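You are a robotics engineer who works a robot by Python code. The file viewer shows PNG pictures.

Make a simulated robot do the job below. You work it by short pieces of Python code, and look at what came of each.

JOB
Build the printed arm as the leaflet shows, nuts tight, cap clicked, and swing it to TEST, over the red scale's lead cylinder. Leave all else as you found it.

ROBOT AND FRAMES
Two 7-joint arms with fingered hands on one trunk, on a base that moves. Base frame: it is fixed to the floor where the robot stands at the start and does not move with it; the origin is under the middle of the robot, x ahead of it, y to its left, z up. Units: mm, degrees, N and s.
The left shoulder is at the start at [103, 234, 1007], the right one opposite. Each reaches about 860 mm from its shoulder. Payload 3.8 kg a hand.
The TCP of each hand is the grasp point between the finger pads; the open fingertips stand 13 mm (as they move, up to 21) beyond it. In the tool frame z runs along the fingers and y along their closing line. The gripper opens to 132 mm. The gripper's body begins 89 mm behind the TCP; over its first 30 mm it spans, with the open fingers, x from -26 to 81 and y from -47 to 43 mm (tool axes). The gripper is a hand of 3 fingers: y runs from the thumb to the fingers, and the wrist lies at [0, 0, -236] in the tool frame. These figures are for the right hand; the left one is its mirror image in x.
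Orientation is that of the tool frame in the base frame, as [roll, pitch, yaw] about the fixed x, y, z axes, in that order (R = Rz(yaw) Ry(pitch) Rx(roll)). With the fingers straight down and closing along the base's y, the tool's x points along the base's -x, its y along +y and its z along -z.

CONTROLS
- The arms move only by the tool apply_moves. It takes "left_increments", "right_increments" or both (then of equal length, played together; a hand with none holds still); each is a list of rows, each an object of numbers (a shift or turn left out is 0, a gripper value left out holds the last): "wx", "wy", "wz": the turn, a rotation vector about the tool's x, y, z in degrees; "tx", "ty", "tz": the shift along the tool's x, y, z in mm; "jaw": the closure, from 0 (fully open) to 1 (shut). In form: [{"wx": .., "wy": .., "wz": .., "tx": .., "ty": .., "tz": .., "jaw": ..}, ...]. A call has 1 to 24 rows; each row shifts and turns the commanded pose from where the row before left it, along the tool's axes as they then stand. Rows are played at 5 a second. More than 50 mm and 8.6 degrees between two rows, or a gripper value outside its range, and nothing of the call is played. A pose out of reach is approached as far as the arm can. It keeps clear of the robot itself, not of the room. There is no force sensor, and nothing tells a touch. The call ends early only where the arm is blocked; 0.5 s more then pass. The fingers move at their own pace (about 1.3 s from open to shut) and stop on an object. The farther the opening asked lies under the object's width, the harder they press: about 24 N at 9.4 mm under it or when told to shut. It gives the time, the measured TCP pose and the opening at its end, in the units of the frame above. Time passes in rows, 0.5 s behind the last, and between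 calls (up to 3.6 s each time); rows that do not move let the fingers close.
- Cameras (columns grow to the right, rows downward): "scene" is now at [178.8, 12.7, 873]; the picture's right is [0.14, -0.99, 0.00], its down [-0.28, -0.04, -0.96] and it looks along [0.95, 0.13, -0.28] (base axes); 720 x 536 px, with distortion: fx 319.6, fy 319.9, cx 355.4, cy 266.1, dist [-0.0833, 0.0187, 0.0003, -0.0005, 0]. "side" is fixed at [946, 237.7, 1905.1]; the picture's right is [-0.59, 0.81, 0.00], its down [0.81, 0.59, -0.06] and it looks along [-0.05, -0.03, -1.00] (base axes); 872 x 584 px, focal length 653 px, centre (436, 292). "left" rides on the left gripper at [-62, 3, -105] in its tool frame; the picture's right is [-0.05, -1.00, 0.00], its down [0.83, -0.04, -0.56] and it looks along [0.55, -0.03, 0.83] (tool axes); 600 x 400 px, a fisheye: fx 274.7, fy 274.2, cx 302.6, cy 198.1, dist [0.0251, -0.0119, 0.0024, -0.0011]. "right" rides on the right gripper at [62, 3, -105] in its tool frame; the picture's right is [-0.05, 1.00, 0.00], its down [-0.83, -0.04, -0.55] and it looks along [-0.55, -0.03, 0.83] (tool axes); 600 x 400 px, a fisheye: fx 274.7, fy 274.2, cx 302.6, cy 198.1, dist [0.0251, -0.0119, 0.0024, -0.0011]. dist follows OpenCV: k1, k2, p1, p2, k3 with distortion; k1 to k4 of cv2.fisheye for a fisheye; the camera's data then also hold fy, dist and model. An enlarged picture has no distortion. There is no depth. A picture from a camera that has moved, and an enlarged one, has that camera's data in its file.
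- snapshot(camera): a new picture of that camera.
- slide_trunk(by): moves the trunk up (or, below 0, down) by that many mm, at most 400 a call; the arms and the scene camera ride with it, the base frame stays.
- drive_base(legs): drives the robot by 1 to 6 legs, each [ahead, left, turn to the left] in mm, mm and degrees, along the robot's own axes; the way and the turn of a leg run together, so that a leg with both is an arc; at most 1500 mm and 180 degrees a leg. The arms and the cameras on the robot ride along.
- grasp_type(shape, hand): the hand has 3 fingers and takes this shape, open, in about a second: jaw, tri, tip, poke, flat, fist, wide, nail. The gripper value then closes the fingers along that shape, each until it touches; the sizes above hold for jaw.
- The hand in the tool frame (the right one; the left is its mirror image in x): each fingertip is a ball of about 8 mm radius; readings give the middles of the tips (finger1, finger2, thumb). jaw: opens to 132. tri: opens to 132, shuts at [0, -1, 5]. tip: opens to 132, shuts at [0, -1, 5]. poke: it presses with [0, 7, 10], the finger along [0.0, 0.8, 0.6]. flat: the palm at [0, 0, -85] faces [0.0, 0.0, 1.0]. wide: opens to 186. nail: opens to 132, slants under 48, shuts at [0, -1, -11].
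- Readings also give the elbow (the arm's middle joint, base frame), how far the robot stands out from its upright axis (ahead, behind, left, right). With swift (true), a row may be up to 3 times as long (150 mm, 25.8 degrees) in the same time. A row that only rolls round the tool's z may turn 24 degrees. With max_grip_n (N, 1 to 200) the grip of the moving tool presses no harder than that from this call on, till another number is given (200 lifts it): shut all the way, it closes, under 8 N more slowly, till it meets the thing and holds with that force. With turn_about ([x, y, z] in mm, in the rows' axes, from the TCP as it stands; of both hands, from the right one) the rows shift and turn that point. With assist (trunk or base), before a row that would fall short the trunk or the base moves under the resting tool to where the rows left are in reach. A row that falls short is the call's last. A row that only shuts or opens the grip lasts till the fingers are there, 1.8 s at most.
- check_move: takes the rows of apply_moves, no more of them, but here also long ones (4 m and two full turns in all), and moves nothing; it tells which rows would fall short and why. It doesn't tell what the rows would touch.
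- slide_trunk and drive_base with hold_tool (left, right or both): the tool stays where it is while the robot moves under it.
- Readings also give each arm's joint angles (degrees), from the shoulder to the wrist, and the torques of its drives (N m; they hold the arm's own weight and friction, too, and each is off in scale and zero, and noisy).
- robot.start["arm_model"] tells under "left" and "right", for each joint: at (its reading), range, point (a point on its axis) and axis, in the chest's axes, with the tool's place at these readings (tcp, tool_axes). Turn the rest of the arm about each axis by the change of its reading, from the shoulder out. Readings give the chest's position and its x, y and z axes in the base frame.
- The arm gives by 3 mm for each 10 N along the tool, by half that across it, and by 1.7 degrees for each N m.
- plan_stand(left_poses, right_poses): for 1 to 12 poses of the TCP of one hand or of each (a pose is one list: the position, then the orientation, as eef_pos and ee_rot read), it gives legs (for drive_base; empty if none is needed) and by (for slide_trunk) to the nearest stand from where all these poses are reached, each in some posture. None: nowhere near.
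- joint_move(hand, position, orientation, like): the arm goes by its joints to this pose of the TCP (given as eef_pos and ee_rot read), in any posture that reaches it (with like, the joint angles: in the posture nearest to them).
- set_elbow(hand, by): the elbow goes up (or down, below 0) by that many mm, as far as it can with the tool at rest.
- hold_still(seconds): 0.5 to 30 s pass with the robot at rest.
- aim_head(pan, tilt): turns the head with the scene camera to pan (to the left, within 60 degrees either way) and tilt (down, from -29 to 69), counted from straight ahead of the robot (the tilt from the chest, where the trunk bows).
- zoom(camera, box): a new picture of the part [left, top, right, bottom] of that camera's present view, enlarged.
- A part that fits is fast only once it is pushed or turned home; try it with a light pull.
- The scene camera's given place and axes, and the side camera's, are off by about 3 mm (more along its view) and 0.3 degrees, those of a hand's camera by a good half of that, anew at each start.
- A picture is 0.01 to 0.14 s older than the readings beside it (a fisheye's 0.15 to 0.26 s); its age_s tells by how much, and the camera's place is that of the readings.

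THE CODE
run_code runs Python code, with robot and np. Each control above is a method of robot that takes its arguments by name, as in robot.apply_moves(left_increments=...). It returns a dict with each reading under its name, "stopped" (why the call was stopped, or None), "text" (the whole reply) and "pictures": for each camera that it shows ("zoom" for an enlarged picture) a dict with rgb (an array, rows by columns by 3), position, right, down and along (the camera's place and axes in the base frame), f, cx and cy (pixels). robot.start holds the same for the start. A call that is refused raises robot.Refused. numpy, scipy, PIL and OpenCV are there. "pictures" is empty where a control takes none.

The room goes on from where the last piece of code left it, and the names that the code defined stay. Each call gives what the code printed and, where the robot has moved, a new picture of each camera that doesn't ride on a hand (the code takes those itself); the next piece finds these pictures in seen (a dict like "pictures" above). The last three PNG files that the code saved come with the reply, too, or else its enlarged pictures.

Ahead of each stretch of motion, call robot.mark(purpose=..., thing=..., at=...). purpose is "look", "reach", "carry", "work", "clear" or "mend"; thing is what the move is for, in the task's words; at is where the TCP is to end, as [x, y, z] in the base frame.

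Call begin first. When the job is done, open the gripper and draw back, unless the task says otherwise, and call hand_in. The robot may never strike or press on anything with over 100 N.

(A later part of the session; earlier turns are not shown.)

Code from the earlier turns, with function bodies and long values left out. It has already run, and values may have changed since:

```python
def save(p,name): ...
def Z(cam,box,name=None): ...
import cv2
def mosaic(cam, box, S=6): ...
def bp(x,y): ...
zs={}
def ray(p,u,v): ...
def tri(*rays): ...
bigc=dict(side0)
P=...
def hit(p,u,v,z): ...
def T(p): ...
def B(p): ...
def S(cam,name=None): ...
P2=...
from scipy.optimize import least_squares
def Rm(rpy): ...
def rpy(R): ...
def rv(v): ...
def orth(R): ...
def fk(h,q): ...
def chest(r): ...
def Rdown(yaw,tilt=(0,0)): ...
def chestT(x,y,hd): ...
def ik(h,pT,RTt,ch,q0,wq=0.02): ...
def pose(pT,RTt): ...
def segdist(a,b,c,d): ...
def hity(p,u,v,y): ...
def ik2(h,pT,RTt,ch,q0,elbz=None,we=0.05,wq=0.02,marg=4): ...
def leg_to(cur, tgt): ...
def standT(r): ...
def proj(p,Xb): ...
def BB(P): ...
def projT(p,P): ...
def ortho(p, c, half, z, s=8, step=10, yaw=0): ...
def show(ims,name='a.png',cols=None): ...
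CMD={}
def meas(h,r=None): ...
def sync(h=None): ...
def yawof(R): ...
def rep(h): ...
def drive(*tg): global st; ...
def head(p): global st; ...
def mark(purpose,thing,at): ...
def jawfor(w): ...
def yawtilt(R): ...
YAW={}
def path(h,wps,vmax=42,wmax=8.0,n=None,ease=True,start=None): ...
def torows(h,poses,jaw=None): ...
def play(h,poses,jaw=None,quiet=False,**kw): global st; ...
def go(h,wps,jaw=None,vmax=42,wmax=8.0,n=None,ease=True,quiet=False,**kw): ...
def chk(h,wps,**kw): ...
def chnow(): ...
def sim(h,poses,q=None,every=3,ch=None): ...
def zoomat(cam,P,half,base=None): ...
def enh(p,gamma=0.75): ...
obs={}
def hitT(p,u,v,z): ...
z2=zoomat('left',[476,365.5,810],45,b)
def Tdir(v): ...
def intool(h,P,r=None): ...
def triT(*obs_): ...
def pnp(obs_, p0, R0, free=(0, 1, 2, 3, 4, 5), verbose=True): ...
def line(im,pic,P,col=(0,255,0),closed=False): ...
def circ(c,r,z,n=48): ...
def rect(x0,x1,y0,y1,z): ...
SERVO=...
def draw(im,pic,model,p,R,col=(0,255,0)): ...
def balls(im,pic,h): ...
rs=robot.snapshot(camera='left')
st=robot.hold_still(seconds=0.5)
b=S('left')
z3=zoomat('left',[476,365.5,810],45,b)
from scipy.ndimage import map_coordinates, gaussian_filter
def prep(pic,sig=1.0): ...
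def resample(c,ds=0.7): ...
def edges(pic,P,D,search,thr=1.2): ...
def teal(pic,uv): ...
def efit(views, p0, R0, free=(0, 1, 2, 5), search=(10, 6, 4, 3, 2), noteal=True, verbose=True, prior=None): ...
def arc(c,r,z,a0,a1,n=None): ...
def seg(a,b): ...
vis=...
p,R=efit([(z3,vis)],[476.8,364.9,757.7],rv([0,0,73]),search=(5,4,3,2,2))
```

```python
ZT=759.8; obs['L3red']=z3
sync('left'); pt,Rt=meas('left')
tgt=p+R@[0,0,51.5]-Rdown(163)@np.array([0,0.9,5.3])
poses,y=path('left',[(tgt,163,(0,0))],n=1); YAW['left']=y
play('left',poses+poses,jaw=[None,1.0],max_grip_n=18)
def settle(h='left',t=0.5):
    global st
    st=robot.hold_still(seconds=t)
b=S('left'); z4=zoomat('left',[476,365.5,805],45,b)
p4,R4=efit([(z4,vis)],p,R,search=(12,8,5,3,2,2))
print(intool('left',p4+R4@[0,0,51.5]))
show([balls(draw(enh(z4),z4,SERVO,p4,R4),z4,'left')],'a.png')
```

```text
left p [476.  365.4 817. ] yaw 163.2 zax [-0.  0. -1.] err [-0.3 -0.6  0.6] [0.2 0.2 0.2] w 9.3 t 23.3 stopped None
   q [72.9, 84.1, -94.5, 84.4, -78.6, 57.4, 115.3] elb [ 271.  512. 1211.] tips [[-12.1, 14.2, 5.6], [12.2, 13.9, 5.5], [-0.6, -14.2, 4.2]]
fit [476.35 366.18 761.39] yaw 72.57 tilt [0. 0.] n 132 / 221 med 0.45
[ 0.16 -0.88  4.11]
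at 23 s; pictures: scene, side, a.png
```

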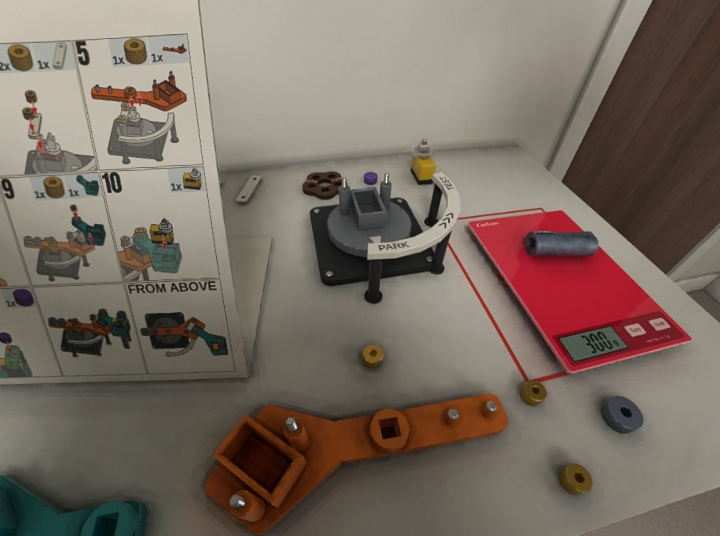

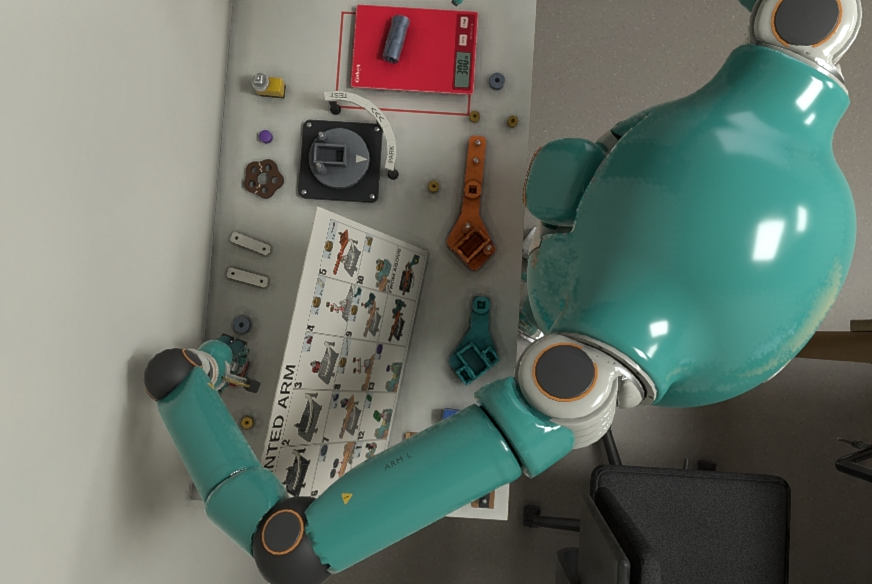

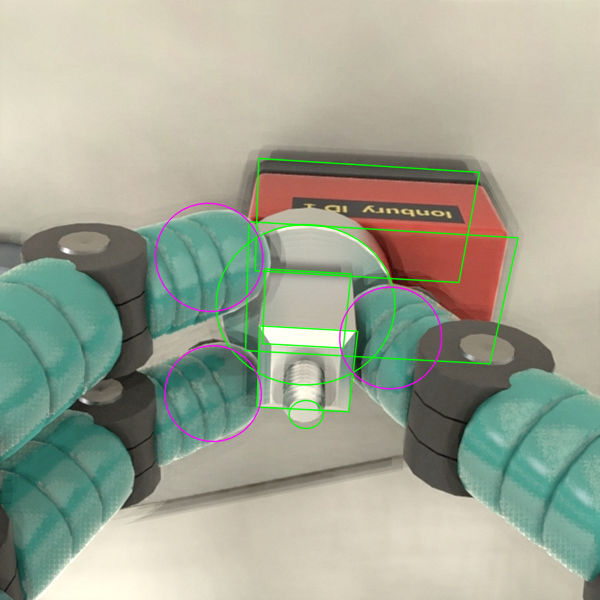

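```python
mark('carry','red servo',[329,0,846])
sync('left')
wp=[([476,365,850],163),([474,320,905],160),([462,130,930],130),([400,25,925],100),([329.5,0,890],90.6)]
poses,y=path('left',wp); print(len(poses)); sim('left',poses,every=2)
```

```text
14
0 [476. 365. 840.] [ 75.  86. -94.  87. -79.  60. 116.] 0.0 elb [ 266.  521. 1221.] clr 110.0
2 [474. 321. 905.] [ 83.  86. -91.  90. -79.  69. 119.] 0.0 elb [ 269.  512. 1243.] clr 157.0
4 [470. 239. 922.] [ 87.  77. -90.  89. -80.  73. 118.] 0.0 elb [ 294.  465. 1240.] clr 173.0
6 [465. 156. 929.] [ 91.  66. -89.  83. -80.  76. 110.] 0.0 elb [ 314.  404. 1233.] clr 179.0
8 [449.  88. 929.] [ 93.  57. -88.  79. -80.  78.  99.] 0.0 elb [ 321.  350. 1226.] clr 177.0
10 [413.  36. 926.] [ 94.  50. -87.  79. -81.  78.  91.] 0.0 elb [ 321.  313. 1222.] clr 168.0
12 [346.   3. 899.] [ 93.  46. -88.  88. -85.  75.  92.] 0.0 elb [ 319.  291. 1211.] clr 137.0
13 [330.   0. 890.] [ 93.  45. -89.  90. -86.  74.  94.] 0.0 elb [ 318.  287. 1207.] clr 130.0
at 23 s; pictures: none, as the robot has not moved
```

```python
def go(h,wps,jaw=None,vmax=42,wmax=8.0,n=None,ease=True,quiet=False,pad=2,**kw):
    poses,y=path(h,wps,vmax,wmax,n,ease)
    if hasattr(jaw,'__len__'): jaw=list(jaw)+[None]*(len(poses)+pad-len(jaw))
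    play(h,poses+[poses[-1]]*pad,jaw,quiet,**kw); YAW[h]=y
go('left',wp,vmax=36)
b=S('left'); z5=zoomat('left',[338,0,830],48,b); s5=zoomat('scene',[338,0,835],48)
obs['L5']=z5; obs['S5']=s5
pt,Rt=meas('left'); 
POCKET=[rect(-26.7,26.7,-16.7,16.7,0),rect(-24.2,24.2,-14.2,14.2,0),rect(-22.7,22.7,-12.7,12.7,-1.5),circ((13.7,26),7,10.5),circ((13.7,-26),7,10.5),circ((13.7,26),2.3,24.5),circ((13.7,-26),2.3,24.5)]
show([draw(enh(z5),z5,POCKET,np.array([340,0,813.8]),np.eye(3)),draw(enh(s5),s5,POCKET,np.array([340,0,813.8]),np.eye(3))],'a.png')
```

```text
left p [331.    2.1 891.5] yaw 90.6 zax [-0.01 -0.   -1.  ] err [1.5 2.1 1.5] [-0.2  0.1  0. ] w 9.8 t 27.0 stopped None
   q [92.2, 45.6, -88.3, 90.6, -86.4, 74.0, 93.7] elb [ 320.  287. 1206.] tips [[-12.1, 14.2, 5.6], [12.2, 13.9, 5.5], [-0.6, -14.2, 4.2]]
at 27 s; pictures: scene, side, a.png
```

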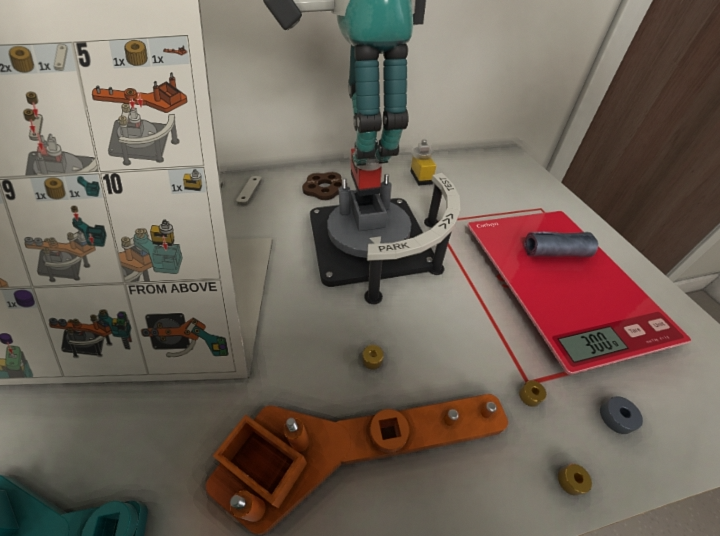

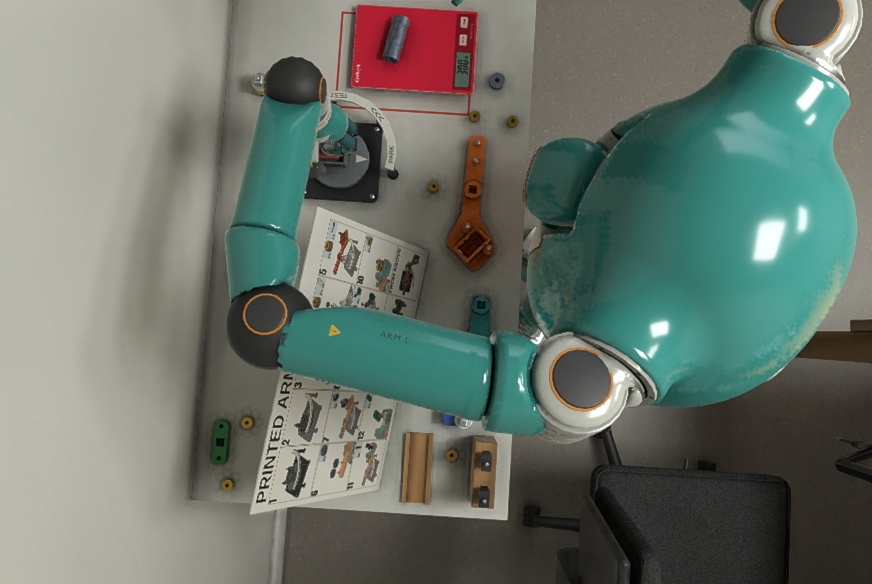

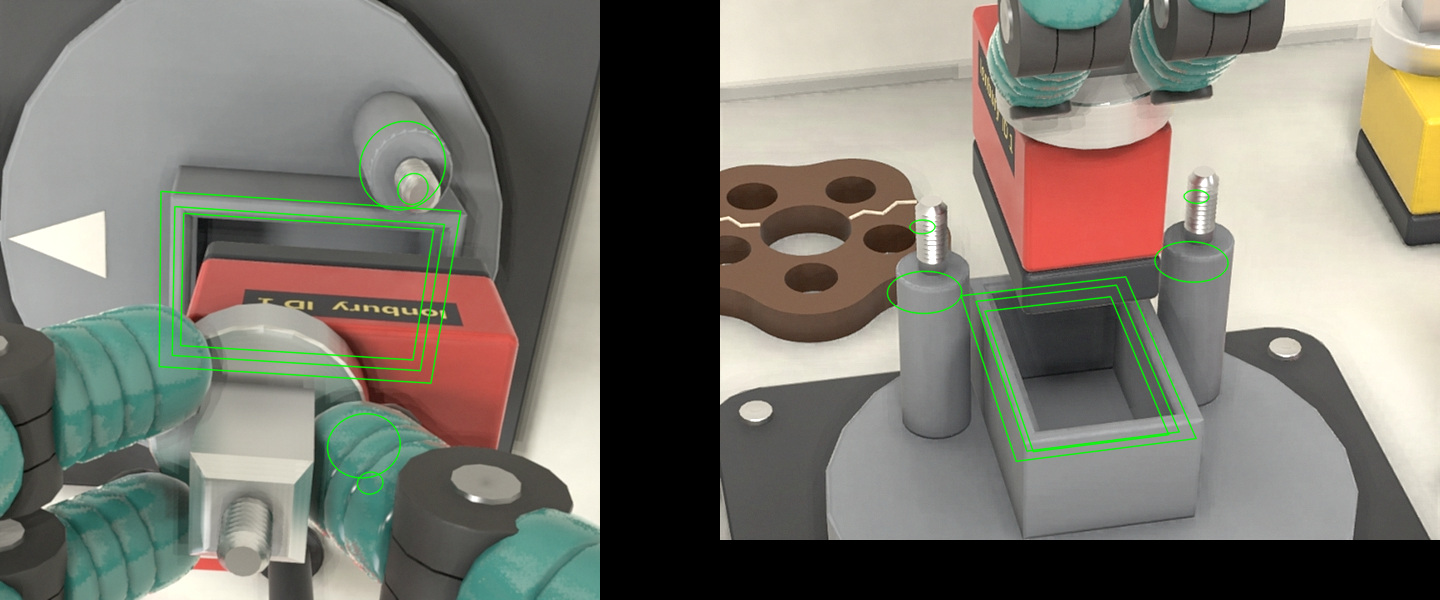

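```python
show([enh(obs['L1nutE']),enh(obs['L1green']),enh(obs['L1w2']),enh(obs['L1straps']),enh(zs['J']),enh(zs['H'])],'a.png',cols=3)
```

```text
at 27 s; pictures: none, as the robot has not moved
```

View /workdir/runs/start0/a.png

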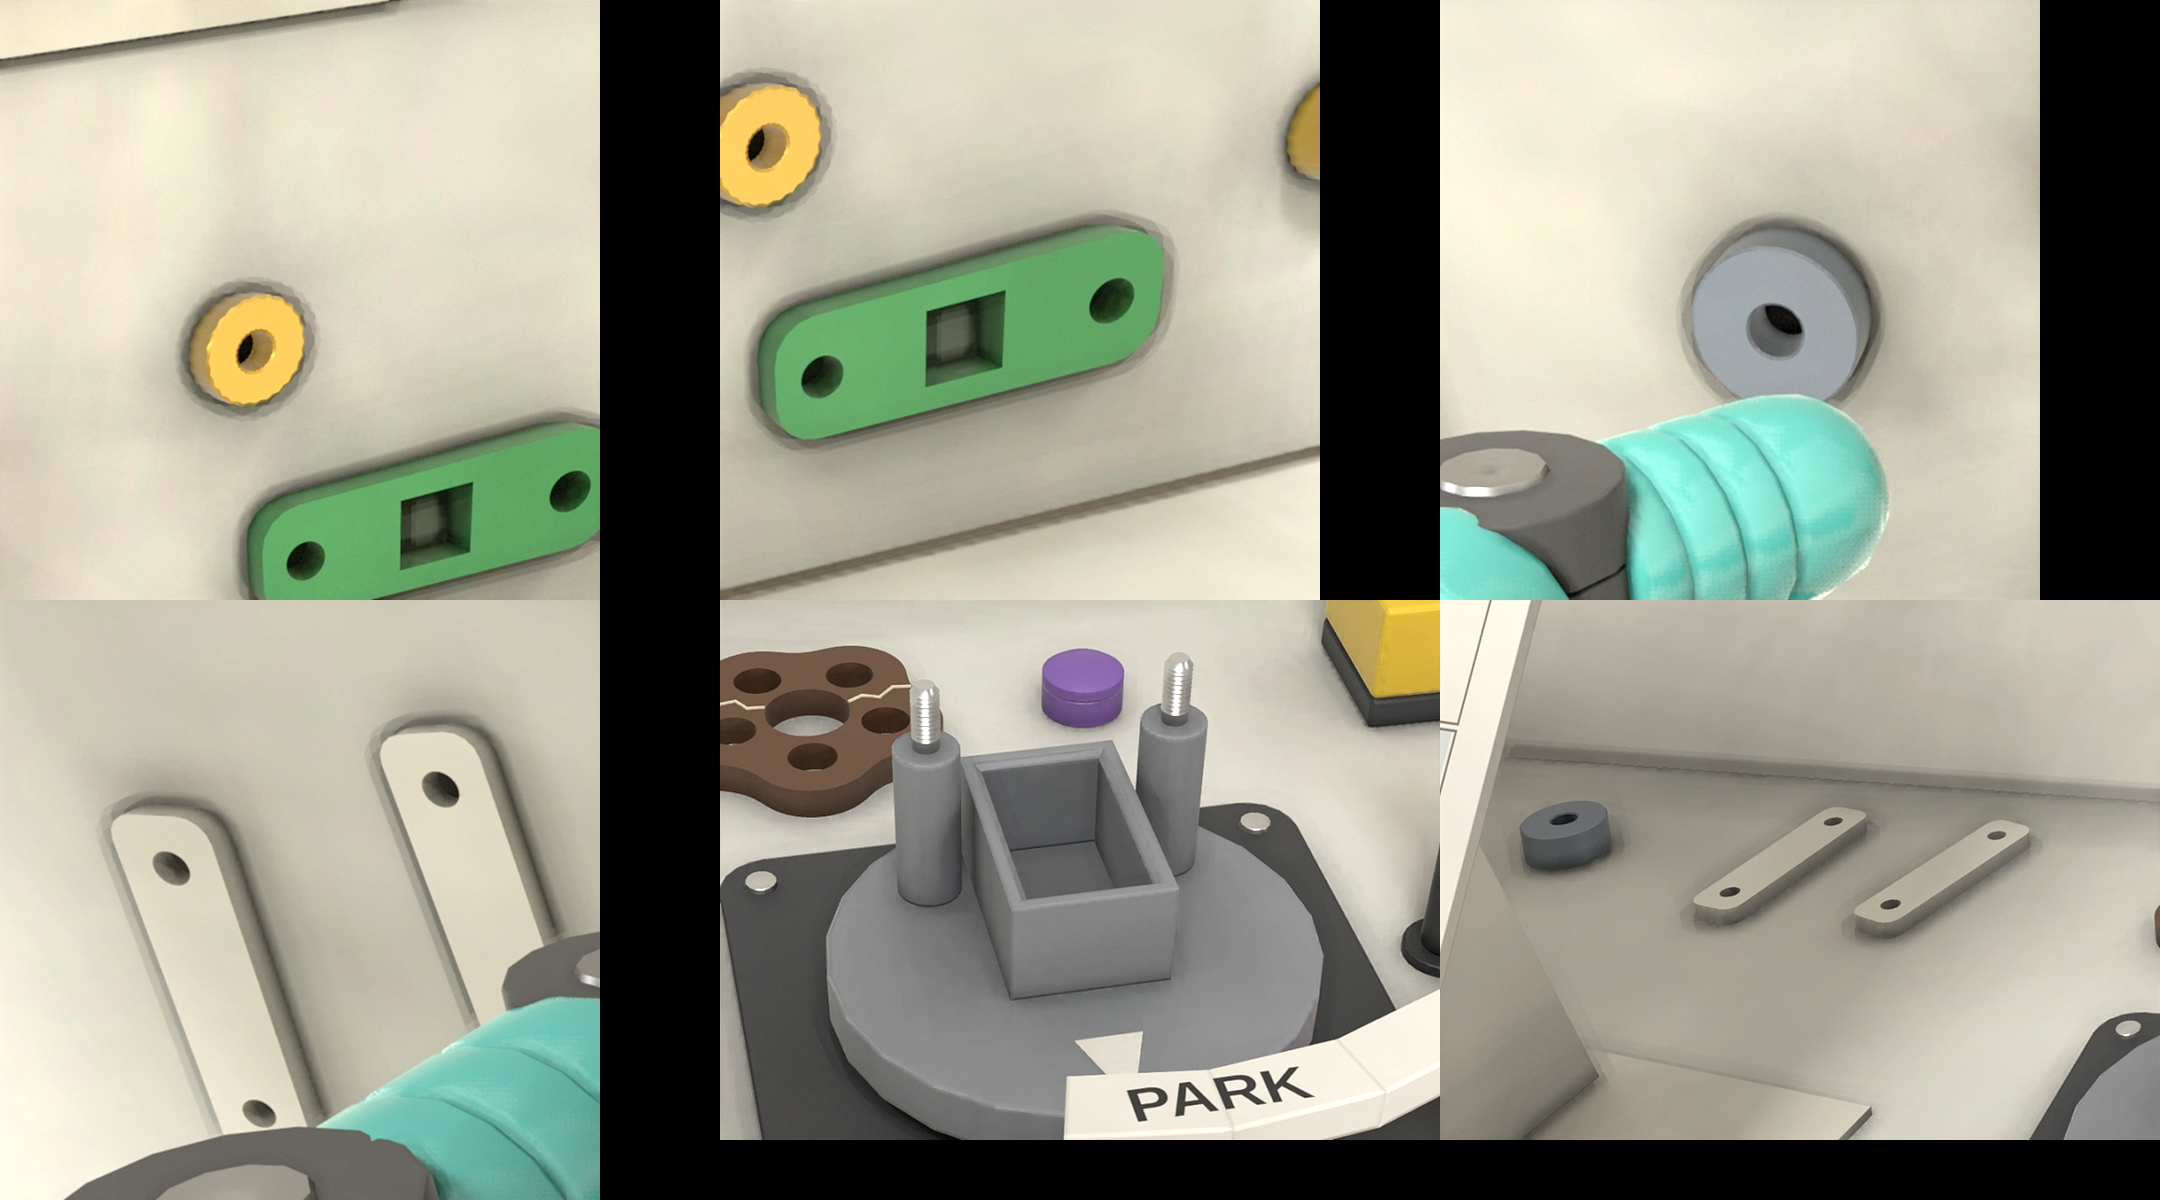

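```python
PICS={'big':(bigc,'side','sd')}
for k,g in zip('ABCDEFGHIJ',['s0']*3+['s1']*3+['s2']*3+['s3']): PICS[k]=(zs[k],'scene',g)
for k in ('L1nutE','L1green','L1w2','L1straps','L1red'): PICS[k]=(obs[k],'left','l1')
PICS['z3']=(z3,'left','l3'); PICS['z5']=(z5,'left','l5'); PICS['s5']=(s5,'scene','s5')
OB=[]
for D_ in (P,P2):
    for k,(a,c,b_) in D_.items():
        if k in ('tp1','tp2','pk1','pk2','pk3','pk4'): continue
        if not any(o[0]==k and o[1]=='big' for o in OB): OB.append((k,'big',a))
        OB.append((k,c,b_))
def add(pic,**kw):
    for k,v in kw.items(): OB.append((k,pic,v))
add('big',nutE=(400,2537),gr2=(232,2748),scBL=(742,1151),scBR=(772,748),scFL=(1151,1178),ptL=(1055,975),ptR=(1058,928),pkFL=(999,986),pkFR=(1003,869),pkBR=(809,857),pkBL=(802,973))
add('G',bs2=(218,100),bs1=(392,113),pkFL=(211,258),pkFR=(333,265),pkBL=(259,156),pkBR=(369,162),scBL=(161,220),scBR=(520,252),scFL=(8,491),cap=(478,119),s1a=(46,51),railP=(54,407),railT=(641,149),ptL=(234,371),ptR=(285,374))
add('H',w2=(124,219),s2a=(393,221),s2b=(290,291),s1a=(557,235),s1b=(450,304),scBL=(688,428))
add('J',bs2=(204,84),bs1=(459,57),pkFL=(291,308),pkFR=(458,288),pkBL=(240,158),pkBR=(393,141),scBL=(41,281),scBR=(535,221),cap=(363,68),ptL=(355,440),ptR=(423,431),railP=(347,477))
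add('s5',bs2=(211,203),bs1=(484,172),pkFL=(301,433),pkFR=(479,418),scBL=(36,410),scBR=(565,347))
add('z5',bs2=(420,196),pkFL=(169,195),ptr=(8,239),ptL=(105,211),ptR=(106,278))
add('L1nutE',nutE=(255,350),gr1=(305,561),gr2=(570,491)); add('L1green',gr1=(102,377),gr2=(391,300),nutE=(47,147)); add('L1w2',w2=(335,329))
add('L1straps',s1b=(171,268),s1a=(259,513),s2b=(441,189)); add('L1red',red=(302,374)); add('z3',red=(294,384))
def corr(pic,c,extra=None):
    q={k:v for k,v in pic.items()}
    Rc=np.array([pic['right'],pic['down'],pic['along']],float).T; Rc=orth(Rc)
    d=np.array(c,float)+(0 if extra is None else extra)
    q['position']=np.array(pic['position'],float)+Rc@d[:3]; Rn=Rc@rv(d[3:]); q['right'],q['down'],q['along']=Rn.T
    return q
def BA():
    names=sorted({o[0] for o in OB}); cams=['side','scene','left','right']; groups=sorted({v[2] for v in PICS.values()})
    X0=np.array([T(tri(*[ray(PICS[o[1]][0],*o[2]) for o in OB if o[0]==n])[0]) for n in names])
    sig={'side':[3,3,5,.3,.3,.3],'scene':[3,3,5,.3,.3,.3],'left':[1.5,1.5,2.5,.17,.17,.17],'right':[1.5,1.5,2.5,.17,.17,.17]}
    gs=np.array([.6,.6,.6,.12,.12,.12]); nc=len(cams)*6; ng=len(groups)*6
    bypic={k:[(names.index(o[0]),o[2]) for o in OB if o[1]==k] for k in PICS}
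    def f(x):
        C=x[:nc].reshape(-1,6); G=x[nc:nc+ng].reshape(-1,6); X=X0+x[nc+ng:].reshape(-1,3); r=[]
        for k,(pic,c,g) in PICS.items():
            if not bypic[k]: continue
            q=corr(pic,C[cams.index(c)],G[groups.index(g)])
            r.append(((projT(q,X[[i for i,_ in bypic[k]]])-np.array([u for _,u in bypic[k]]))/1.2).ravel())
        r.append((C/np.array([sig[c] for c in cams])).ravel()); r.append((G/gs).ravel()); return np.concatenate(r)
    s=least_squares(f,np.zeros(nc+ng+X0.size),loss='soft_l1',f_scale=2)
    C=s.x[:nc].reshape(-1,6); G=s.x[nc:nc+ng].reshape(-1,6); X=X0+s.x[nc+ng:].reshape(-1,3)
    print('rms',np.sqrt(np.mean(s.fun[:2*len(OB)]**2))*1.2,'max',np.abs(s.fun[:2*len(OB)]).max()*1.2)
    for c,v in zip(cams,C): print(c,v)
    for g,v in zip(groups,G): print(g,v)
    return dict(zip(cams,C)),dict(zip(names,X)),dict(zip(groups,G))
CAL,LM,GR=BA()
print('; '.join('%s %s'%(k,v.round(1)) for k,v in LM.items()))
```

```text
rms 3.262527187860847 max 51.79529010508543
side [-2.8  -1.16  2.   -0.02  0.12 -0.09]
scene [-1.25  5.38 -1.27  0.06  0.13 -0.06]
left [-0.33  0.38  0.51  0.1   0.06 -0.02]
right [ 0.  0. -0.  0. -0.  0.]
l1 [-0.39 -0.41 -0.15  0.09 -0.04  0.01]
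l3 [ 0.47  0.69 -0.   -0.05  0.04  0.  ]
l5 [-0.13 -0.15  0.18  0.01  0.03 -0.02]
s0 [-0.12 -0.02  0.07 -0.06  0.02 -0.01]
s1 [ 0.01 -0.01 -0.22 -0.06  0.    0.03]
s2 [ 0.07 -0.01  0.4  -0.03  0.02  0.02]
s3 [-0.26  0.21  0.03  0.1  -0.01  0.01]
s5 [ 0.24 -0.02 -0.29  0.06 -0.01 -0.06]
sd [-0.1  -0.05  0.03 -0.    0.02 -0.01]
blk [ 31.8 461.1 834.6]; blk2 [ 67.4 461.3 834.5]; blue [ 87.1 432.4 831.9]; bs1 [354.7 -27.4 838.2]; bs2 [354.7  24.8 838.1]; cap [465.1 -36.4 771.1]; f1 [ 51.9 485.  886.3]; f2 [ 51.8 540.6 886.5]; gr1 [499.4 472.9 771.3]; gr2 [499.2 526.7 771.1]; nutA [ 31.9 -91.9 772.1]; nutB [ 99.3 -96.4 772.1]; nutC [163.6  33.3 772.2]; nutE [456.2 464.1 772.1]; ohub [ 94.7  37.2 781.2]; os1 [102.  106.5 820.2]; os2 [ 63.4 141.3 819.8]; outline [ 109.8 -101.6  759.2]; pin1 [ 91.9 -44.9 787. ]; pin2 [ 93.2 -12.9 786.7]; pkBL [367.7  15.5 812. ]; pkBR [368.4 -18.1 811.9]; pkFL [314.4  15.7 812.9]; pkFR [314.1 -17.9 812.4]; ptL [299.9   5.4 788.9]; ptR [300.   -8.5 789.1]; ptr [280.3  -1.5 789.7]; railP [231.2  24.5 832.9]; railT [356.  -99.8 832.1]; red [476.7 365.  831.8]; s1a [502.  146.6 765.7]; s1b [452.5 162.7 765.7]; s2a [503.1 209.2 765.9]; s2b [452.4 219.6 765.6]; scBL [390.   58.8 770. ]; scBR [390.5 -61.6 769.7]; scFL [270.3  58.5 769.4]; thub [ 67.8 236.1 781.8]; tq [ 30.9 328.5 791.7]; w1 [  63.6 -162.8  771.8]; w2 [479.4 297.6 772.3]; yel [ 472.4 -121.8  819.5]; yelc [ 438.2 -132.8  793.9]
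at 27 s; pictures: none, as the robot has not moved
```

```python
OB=[o for o in OB if not (o[0]=='railP' and o[1]=='J')]
import io,contextlib
with contextlib.redirect_stdout(io.StringIO()) as fo: CAL,LM,GR=BA()
print(fo.getvalue()[:230])
ZT=759.5
def cal(p,cam):
    q=corr(p,CAL[cam]); q['cam']=cam; q['raw']=p; return q
def S(cam): return cal(robot.snapshot(camera=cam)['pictures'][cam],cam)
def Z(cam,box,name=None):
    p=cal(robot.zoom(camera=cam,box=box)['pictures']['zoom'],cam)
    if name: save(p,name)
    return p
bigc=cal(bigc,'side'); z3=cal(z3,'left'); z5=cal(z5,'left'); s5=cal(s5,'scene'); zJ=cal(zs['J'],'scene'); zG=cal(zs['G'],'scene')
def pfit(fn,x0,search=(6,4,3,2,2),noteal=True,prior=None,verbose=True):
    # fn(x)-> list of (pic, [curves in table frame])
    x0=np.array(x0,float); x=x0.copy()
    def samp(c,ns):
        c=np.asarray(c,float); return np.vstack([a+(b-a)*t[:,None] for a,b,t in zip(c[:-1],c[1:],ns)]),np.vstack([np.tile((b-a)/np.linalg.norm(b-a),(len(t),1)) for a,b,t in zip(c[:-1],c[1:],ns)])
    def ts(c):
        out=[]
        for a,b in zip(c[:-1],c[1:]):
            L=np.linalg.norm(np.array(b)-a); n=max(1,int(round(L/0.7))); t=(np.arange(n)+.5)/n; out.append(0.1+0.8*t if L>4 else t)
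        return out
    NS=[[ts(np.asarray(c,float)) for c in cs] for _,cs in fn(x)]
    def pts(x):
        out=[]
        for (pic,cs),ns in zip(fn(x),NS):
            PD=[samp(c,n) for c,n in zip(cs,ns)]; out.append((pic,np.vstack([a for a,_ in PD]),np.vstack([d for _,d in PD])))
        return out
    for s_ in search:
        E=[]
        for pic,P_,D in pts(x):
            e,n,ok=edges(pic,P_,D,s_)
            if noteal: ok&=~teal(pic,e)
            E.append((e,n,ok))
        def f(x):
            r=[((projT(pic,P_)-e)*n).sum(1)[ok] for (pic,P_,D),(e,n,ok) in zip(pts(x),E)]
            if prior is not None: r.append((x-x0)*np.asarray(prior))
            return np.concatenate(r)
        s=least_squares(f,x,loss='cauchy',f_scale=max(0.6,s_/5),max_nfev=15); x=s.x
    if verbose: print('pfit',x.round(2),'n',len(s.fun),'med %.2f'%np.median(np.abs(s.fun)))
    return x
def xf(cs,p,R): return [np.asarray(c,float)@R.T+p for c in cs]
def ov(pic,cs,col=(0,255,0),im=None):
    im=enh(pic) if im is None else im
    for c in cs: line(im,pic,c,col)
    return im
def crop(im,pic,P_,half,s=1.5):
    u=projT(pic,P_)[0]; x0=int(np.clip(u[0]-half,0,im.shape[1]-2*half)); y0=int(np.clip(u[1]-half,0,im.shape[0]-2*half))
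    return cv2.resize(im[y0:y0+2*half,x0:x0+2*half],None,fx=s,fy=s,interpolation=cv2.INTER_CUBIC)
def Rxyz(tx,ty,yaw): return rv([tx,ty,0])@rv([0,0,yaw])
def servo_m(xa,xb,w,hb,hd,hs): return dict(bot=rect(xa,xb,-w,w,0),top=rect(xa,xb,-w,w,hb),disk=circ((0,0),15,hd),sq=rect(-7,7,-7,7,hs))
def f_s(x):
    p=x[:3]; R=Rxyz(*x[3:6]); xa,xb,w,hb,hd,hs=x[6:12]
    c5=[seg((xa+1,w,0),(xb-1,w,0)),seg((xb,w-1,hb-1),(xb,-5,hb-1)),seg((xb-.3,w-.3,1),(xb-.3,w-.3,hb-1)),seg((xa+.3,w-.3,1),(xa+.3,w-.3,hb-8)),arc((0,0),15,hd,20,120),seg((-7,7,hs),(7,7,hs)),seg((7,7,hs),(7,7,hd)),seg((-7,7,hs),(-7,-7,hs)),seg((7,7,hs),(7,-7,hs)),seg((-7,7,hd),(7,7,hd))]
    cs=[seg((xa,w-1,0),(xa,-w+1,0)),seg((xa+1,w,0),(xb-1,w,0)),seg((xa+.3,-w+.3,1),(xa+.3,-w+.3,hb-2)),seg((xb-.3,w-.3,1),(xb-.3,w-.3,hb-2)),arc((0,0),15,hd-6,110,230)]
    return [(z5,xf(c5,p,R)),(s5,xf(cs,p,R))]
pt,Rt=meas('left')
x0=np.r_[pt[0]+0.5,pt[1],pt[2]-56.5,0,0,0,-10.7,33.8,12.3,34,41.5,61]
show([ov(*v) for v in f_s(x0)],'b.png')
xs=pfit(f_s,x0,search=(10,7,4,3,2),prior=[0,0,0,1,1,0,3,3,6,2,3,3])
show([ov(*v) for v in f_s(xs)],'a.png')
```

```text
rms 0.9546517485099515 max 7.821297455315289
side [-2.59 -0.08  0.84  0.03  0.11 -0.09]
scene [-1.7   2.92 -1.55 -0.06  0.17 -0.13]
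left [-0.19  0.78 -0.47  0.07  0.03 -0.04]
right [0. 0. 0. 0. 0. 0.]
l1 [-0.29 -0.45 -0.15  0.09 -
pfit [333.64   2.33 835.81   0.1   -2.7    0.97 -11.88  33.49  12.33  34.14  39.78  60.66] n 483 med 0.32
at 27 s; pictures: b.png, a.png
```

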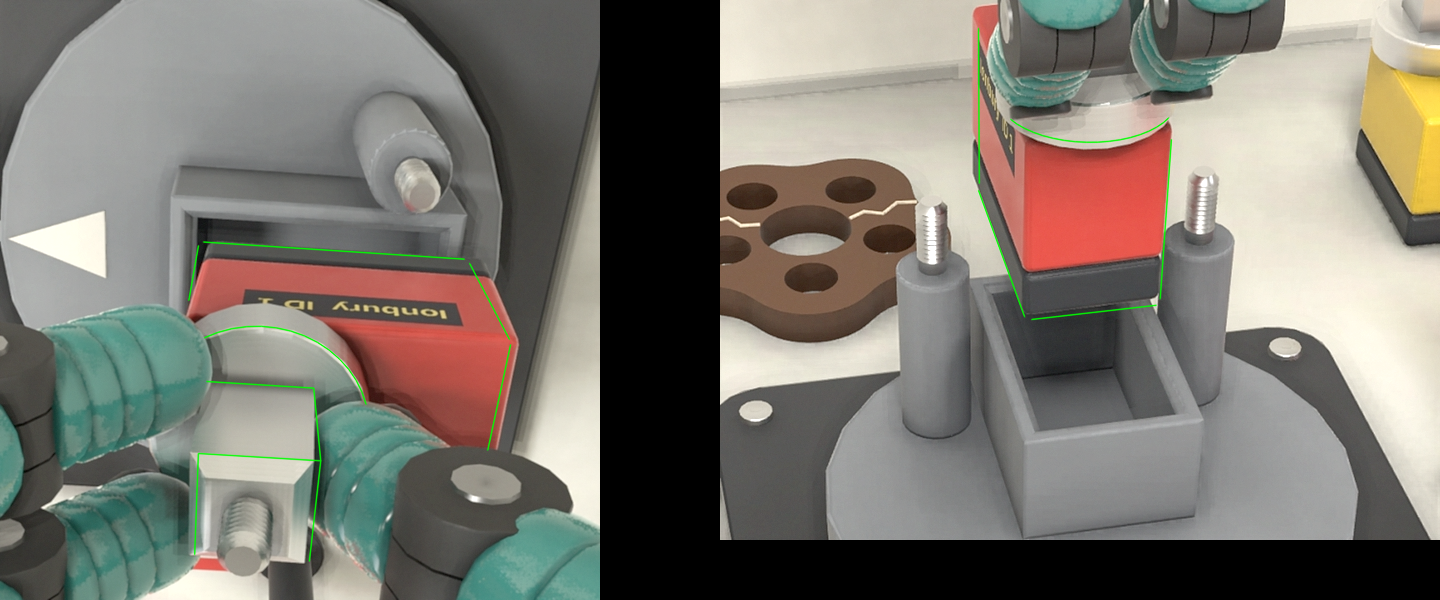

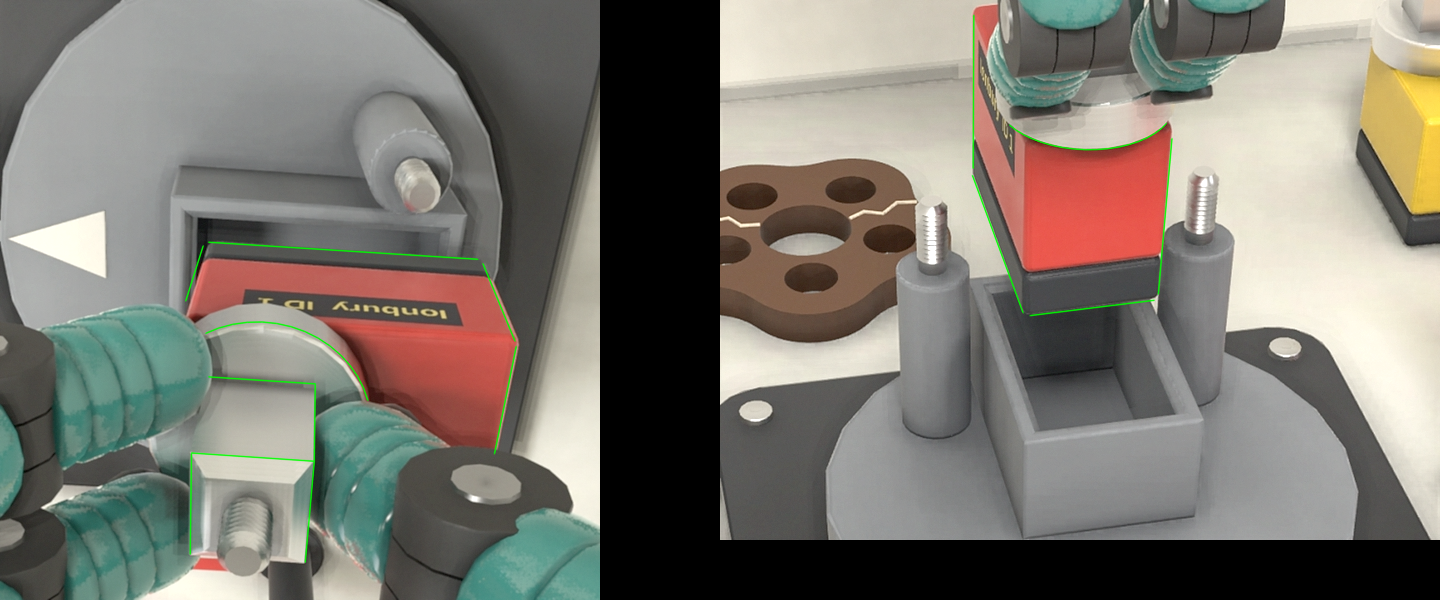

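```python
print({k:LM[k].round(1).tolist() for k in ('bs1','bs2','pkFL','pkFR','pkBL','pkBR','ptr','outline','nutE','nutA','s1a')})
def f_p(x,za=None,sa=None):
    p=x[:3]; R=Rxyz(0,0,x[3]); L,W,H,sx,sy,hs=x[4:10]
    c5=[seg((-L,W,0),(8,W,0)),seg((-L,W,0),(-L,0,0)),seg((L,W,0),(L,8,0)),seg((-L,W,-H),(4,W,-H)),seg((-L,W,-H),(-L,W,0)),seg((-L+4,W-4,-1.5),(L-4,W-4,-1.5)),circ((sx,sy),1.9,hs),arc((sx,sy),7,-H,20,190)]
    cs=[seg((-L,W,0),(-L,-W,0)),seg((-L,-W,0),(10,-W,0)),seg((-L,W,0),(L,W,0)),seg((-L,W,-H),(-L,-W,-H)),seg((-L,-W,-H),(-L,-W,0)),seg((-L,W,-H),(-L,W,0)),seg((-L,W,-H),(5,W,-H)),arc((sx,sy),7,-H,80,250),arc((sx,-sy),7,-H,170,240)]
    return [(za or z5,xf(c5,p,R)),(sa or s5,xf(cs,p,R))]
xp=pfit(f_p,[341.1,-1.2,812.5,0,26.8,16.75,23.5,13.6,26,25.5],search=(8,6,4,3,2),prior=[0,0,0,0,3,3,2,3,3,2])
show([ov(*v) for v in f_p(xp)],'a.png')
```

```text
{'bs1': [354.6, -27.1, 839.9], 'bs2': [354.6, 25.0, 839.8], 'pkFL': [314.3, 15.8, 814.8], 'pkFR': [314.0, -17.6, 814.5], 'pkBL': [367.6, 15.7, 813.8], 'pkBR': [368.3, -17.8, 813.6], 'ptr': [280.3, -1.4, 791.3], 'outline': [109.8, -101.5, 761.0], 'nutE': [456.1, 464.2, 773.0], 'nutA': [31.9, -91.7, 773.7], 's1a': [501.9, 146.8, 766.9]}
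pfit [341.56  -1.43 812.43  -0.17  26.77  16.85  22.65  13.65  26.25  26.6 ] n 654 med 0.39
at 27 s; pictures: a.png
```

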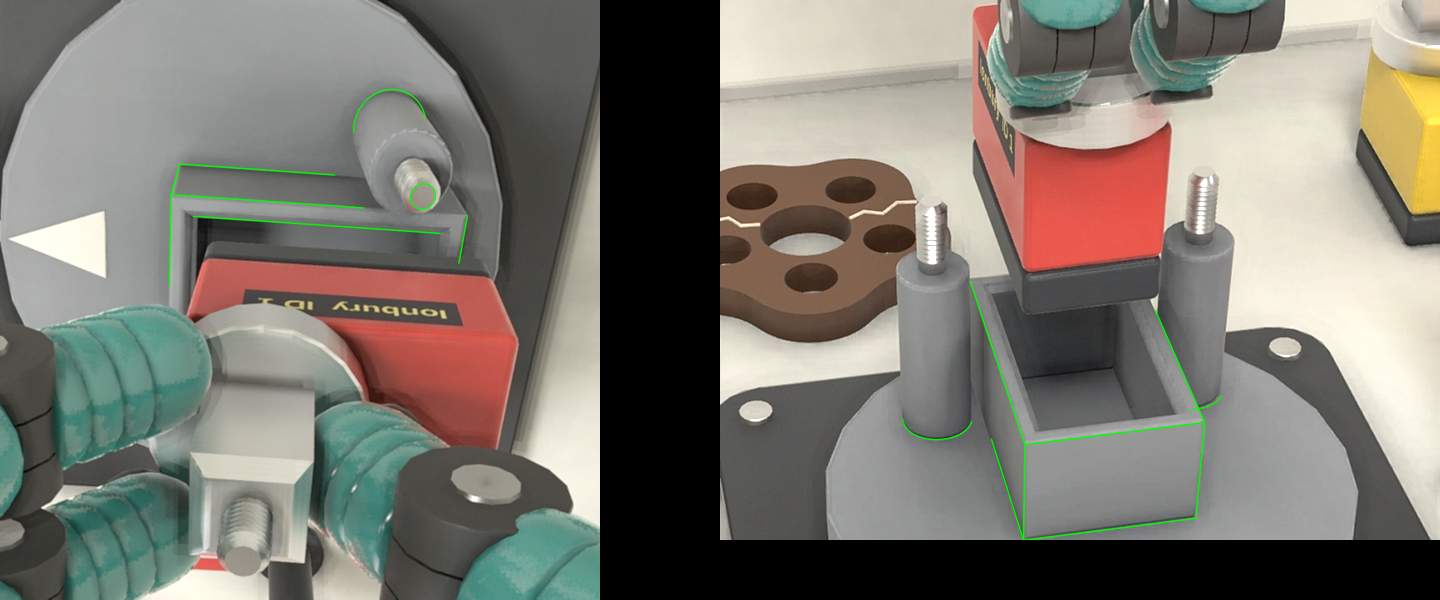

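```python
def inhand(h,p,R):
    pt,Rt=meas(h); return Rt.T@(p-pt), Rt.T@R
def tcp_for(h,rel,p,R):
    Rt=R@rel[1].T; pt=np.asarray(p,float)-Rt@rel[0]; y,t=yawtilt(Rt); y=y+360*np.round((YAW[h]-y)/360); return (pt,y,t)
rel=inhand('left',xs[:3],Rxyz(*xs[3:6])); print(rel[0])
sync('left')
w=tcp_for('left',rel,[341.45-10.8,-1.35,816.5],Rxyz(0,0,-0.17)); print(w)
go('left',[(w[0]+[0,0,9],w[1],w[2]),w],vmax=12)
def look2(P_,half=48,h='left'):
    return zoomat(h,P_,half),zoomat('scene',P_,half)
z5,s5=look2([338,0,825])
pt,Rt=meas('left'); x0=xs.copy(); x0[:3]=pt+Rt@rel[0]; y,t=yawtilt(Rt@rel[1]@Rdown(0)); x0[3:6]=[t[0],t[1],y]; print(x0[:6])
xs2=pfit(f_s,x0,search=(6,4,3,2),prior=[0,0,0,1,1,0,30,30,30,30,30,30])
def f_p2(x):
    p=x[:3]; R=Rxyz(0,0,x[3]); L,W,H,sx,sy,hs=xp[4:10]
    c5=[seg((-L,W,0),(8,W,0)),seg((-L,W,0),(-L,8,0)),seg((-L,W,-H),(4,W,-H)),seg((-L,W,-H),(-L,W,0)),arc((sx,sy),7,-H,20,190)]
    cs=[seg((-L,W,0),(-L,-W,0)),seg((-L,-W,0),(0,-W,0)),seg((-L,W,0),(L,W,0)),seg((-L,W,-H),(-L,-W,-H)),seg((-L,-W,-H),(-L,-W,0)),seg((-L,W,-H),(-L,W,0)),seg((-L,W,-H),(5,W,-H)),arc((sx,sy),7,-H,80,250),arc((sx,-sy),7,-H,170,240)]
    return [(z5,xf(c5,p,R)),(s5,xf(cs,p,R))]
xp2=pfit(f_p2,xp[:4],search=(6,4,3,2))
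print('offset',xs2[:3]+Rxyz(*xs2[3:6])@[10.8,0,0]-xp2[:3])
show([ov(a[0],b_[1],(255,0,255),ov(*a)) for a,b_ in zip(f_s(xs2),f_p2(xp2))],'a.png')
```

```text
[-0.25 -2.98 55.68]
(array([330.58,  -1.53, 872.26]), np.float64(89.46861340869519), array([-0.04,  3.  ]))
left p [330.8   0.1 870.4] yaw 89.3 zax [-0.05 -0.   -1.  ] err [ 0.2  1.6 -1.9] [-0.  -0.3 -0.2] w 9.8 t 28.1 stopped None
   q [89.9, 43.8, -88.2, 86.9, -85.5, 73.0, 89.5] elb [ 317.  285. 1192.] tips [[-12.1, 14.2, 5.6], [12.2, 13.9, 5.5], [-0.6, -14.2, 4.2]]
[331.11   0.2  814.64  -0.04  -0.3   -0.33]
pfit [330.78  -0.13 815.26   0.43  -0.01  -0.17 -11.4   33.79  12.76  34.15  39.86  61.43] n 455 med 0.25
pfit [341.58  -1.36 812.42   0.13] n 491 med 0.40
offset [-0.    1.2   2.84]
at 28 s; pictures: scene, side, a.png
```

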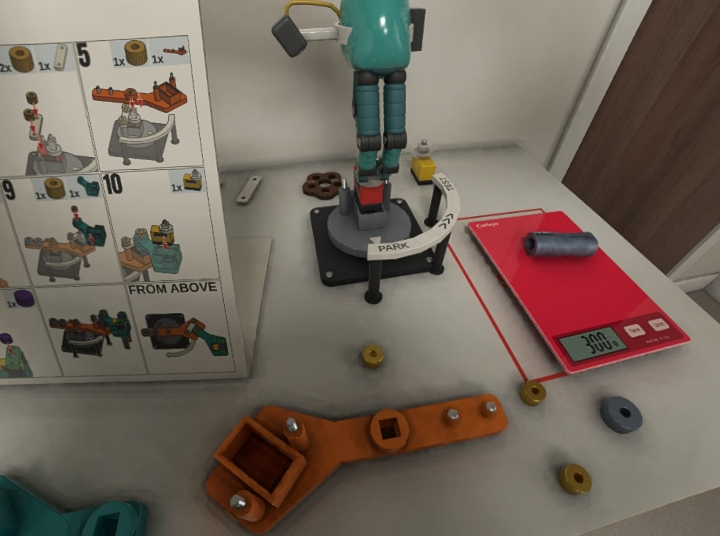

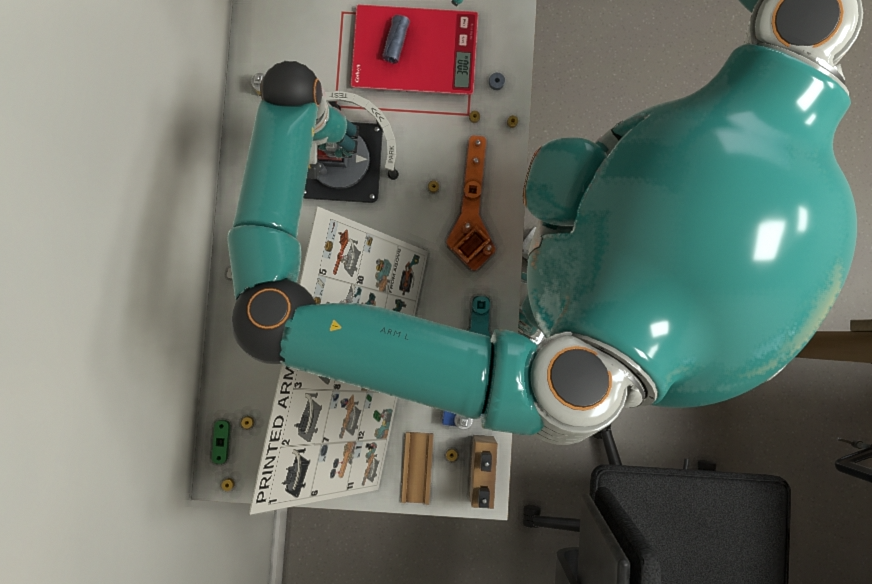

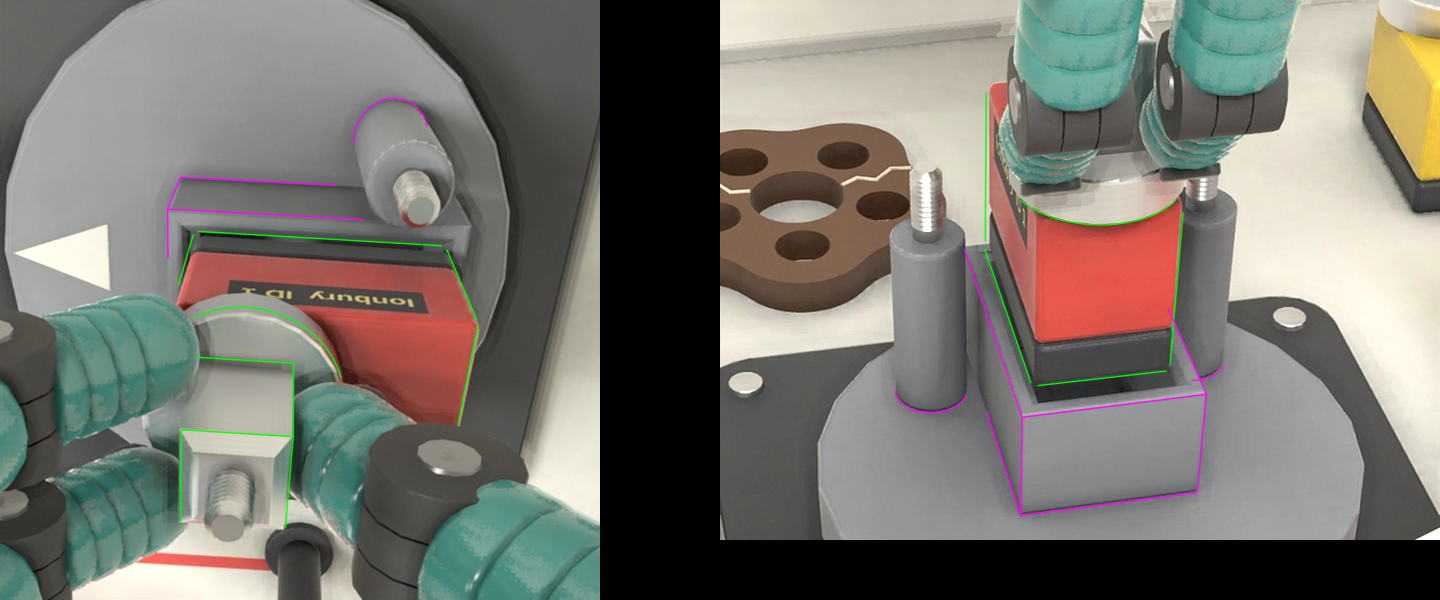

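```python
def rel_move(h,ds,dyaw=0,pad=1,jaw=None,quiet=False,**kw):
    p,R=CMD[h]; poses=[]
    for d in ds:
        p=p+np.array(d[:3],float)
        if len(d)>3: R=rv(d[3:6])@R; YAW[h]+=d[5]
        poses.append((p,R))
    if hasattr(jaw,'__len__'): jaw=list(jaw)+[None]*(len(poses)+pad-len(jaw))
    play(h,poses+[poses[-1]]*pad,jaw,quiet,**kw)
rel_move('left',[(0,-1.3,-1),(0,0,-2),(0,0,-3),(0,0,-3)])
p_,_=meas('left')
if p_[2]-CMD['left'][0][2]<0.3:
    rel_move('left',[(0,0,-5),(0,0,-5),(0,0,-4),(0,0,-3),(0,0,-2)],pad=2)
z5,s5=look2([338,0,815]); show([enh(z5),enh(s5)],'a.png')
```

```text
left p [329.8  -3.1 864.2] yaw 89.3 zax [-0.05  0.   -1.  ] err [-0.8 -0.3  0.9] [ 0.1 -0.3 -0.2] w 10.6 t 29.3 stopped None
   q [89.4, 43.0, -88.4, 86.0, -85.8, 72.7, 89.3] elb [ 316.  280. 1190.] tips [[-11.5, 14.2, 5.7], [12.4, 14.6, 6.1], [-0.2, -11.5, 3.1]]
at 29 s; pictures: scene, side, a.png
```

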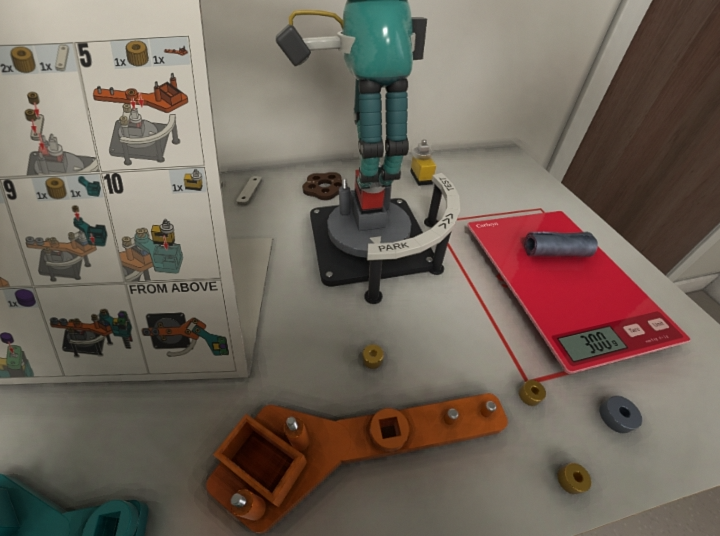

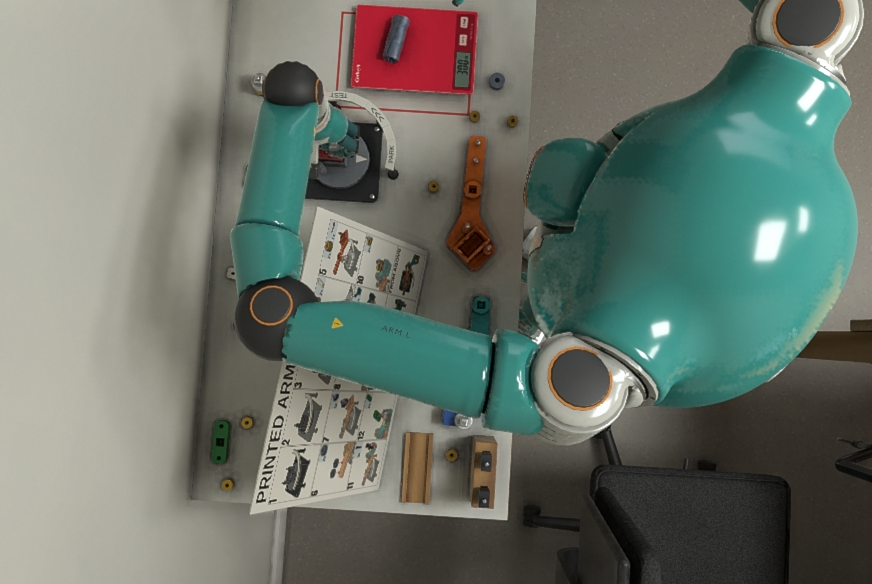

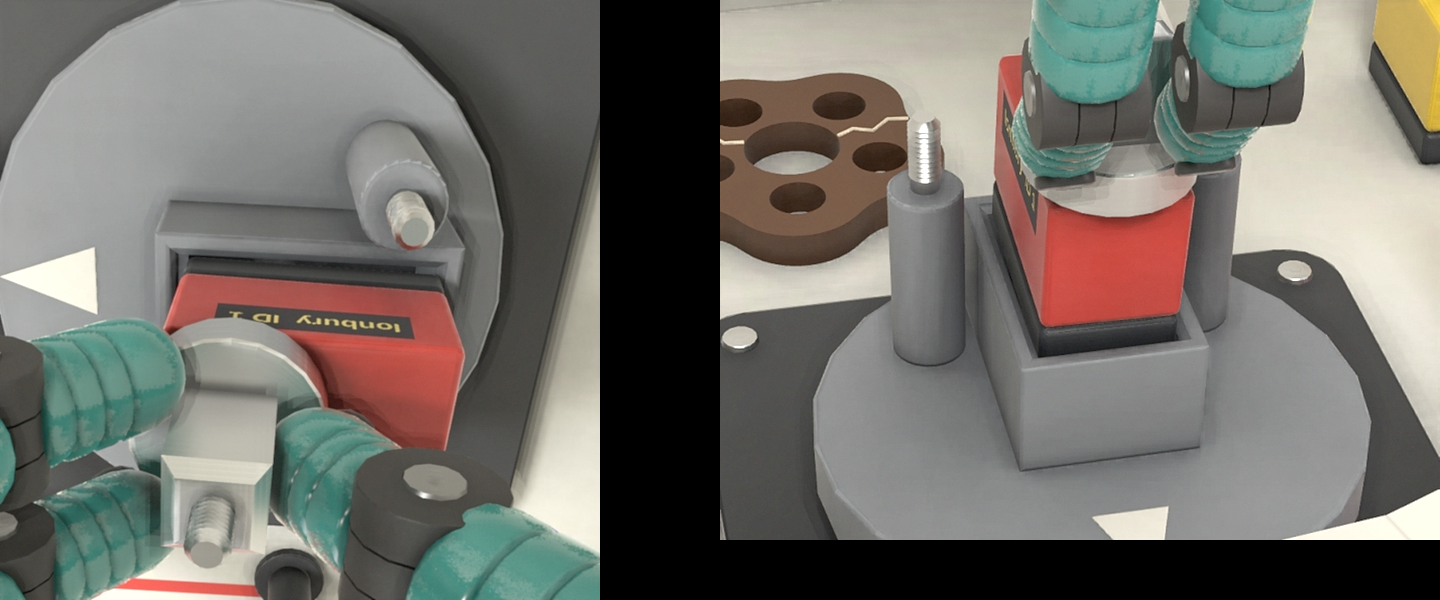

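```python
SD=[-11.8,33.5,12.35,34.15,39.85,60.8]
f_s6=lambda x: f_s(np.r_[x,SD])
pt,Rt=meas('left'); x0=np.r_[pt[0]+0.5,pt[1]+0.5,811,0,0,0]
xs3=pfit(f_s6,x0,search=(12,9,6,4,3,2))
xp3=pfit(f_p2,xp[:4],search=(6,4,3,2))
print('offset',xs3[:3]+Rxyz(*xs3[3:6])@[10.85,0,0]-xp3[:3])
show([ov(a[0],b_[1],(255,0,255),ov(*a)) for a,b_ in zip(f_s6(xs3),f_p2(xp3))],'a.png')
```

```text
pfit [329.99  -2.27 810.3    0.73   0.12  -2.98] n 370 med 0.90
pfit [341.44  -1.53 813.23  -0.47] n 452 med 0.70
offset [-0.62 -1.31 -2.95]
at 29 s; pictures: a.png
```

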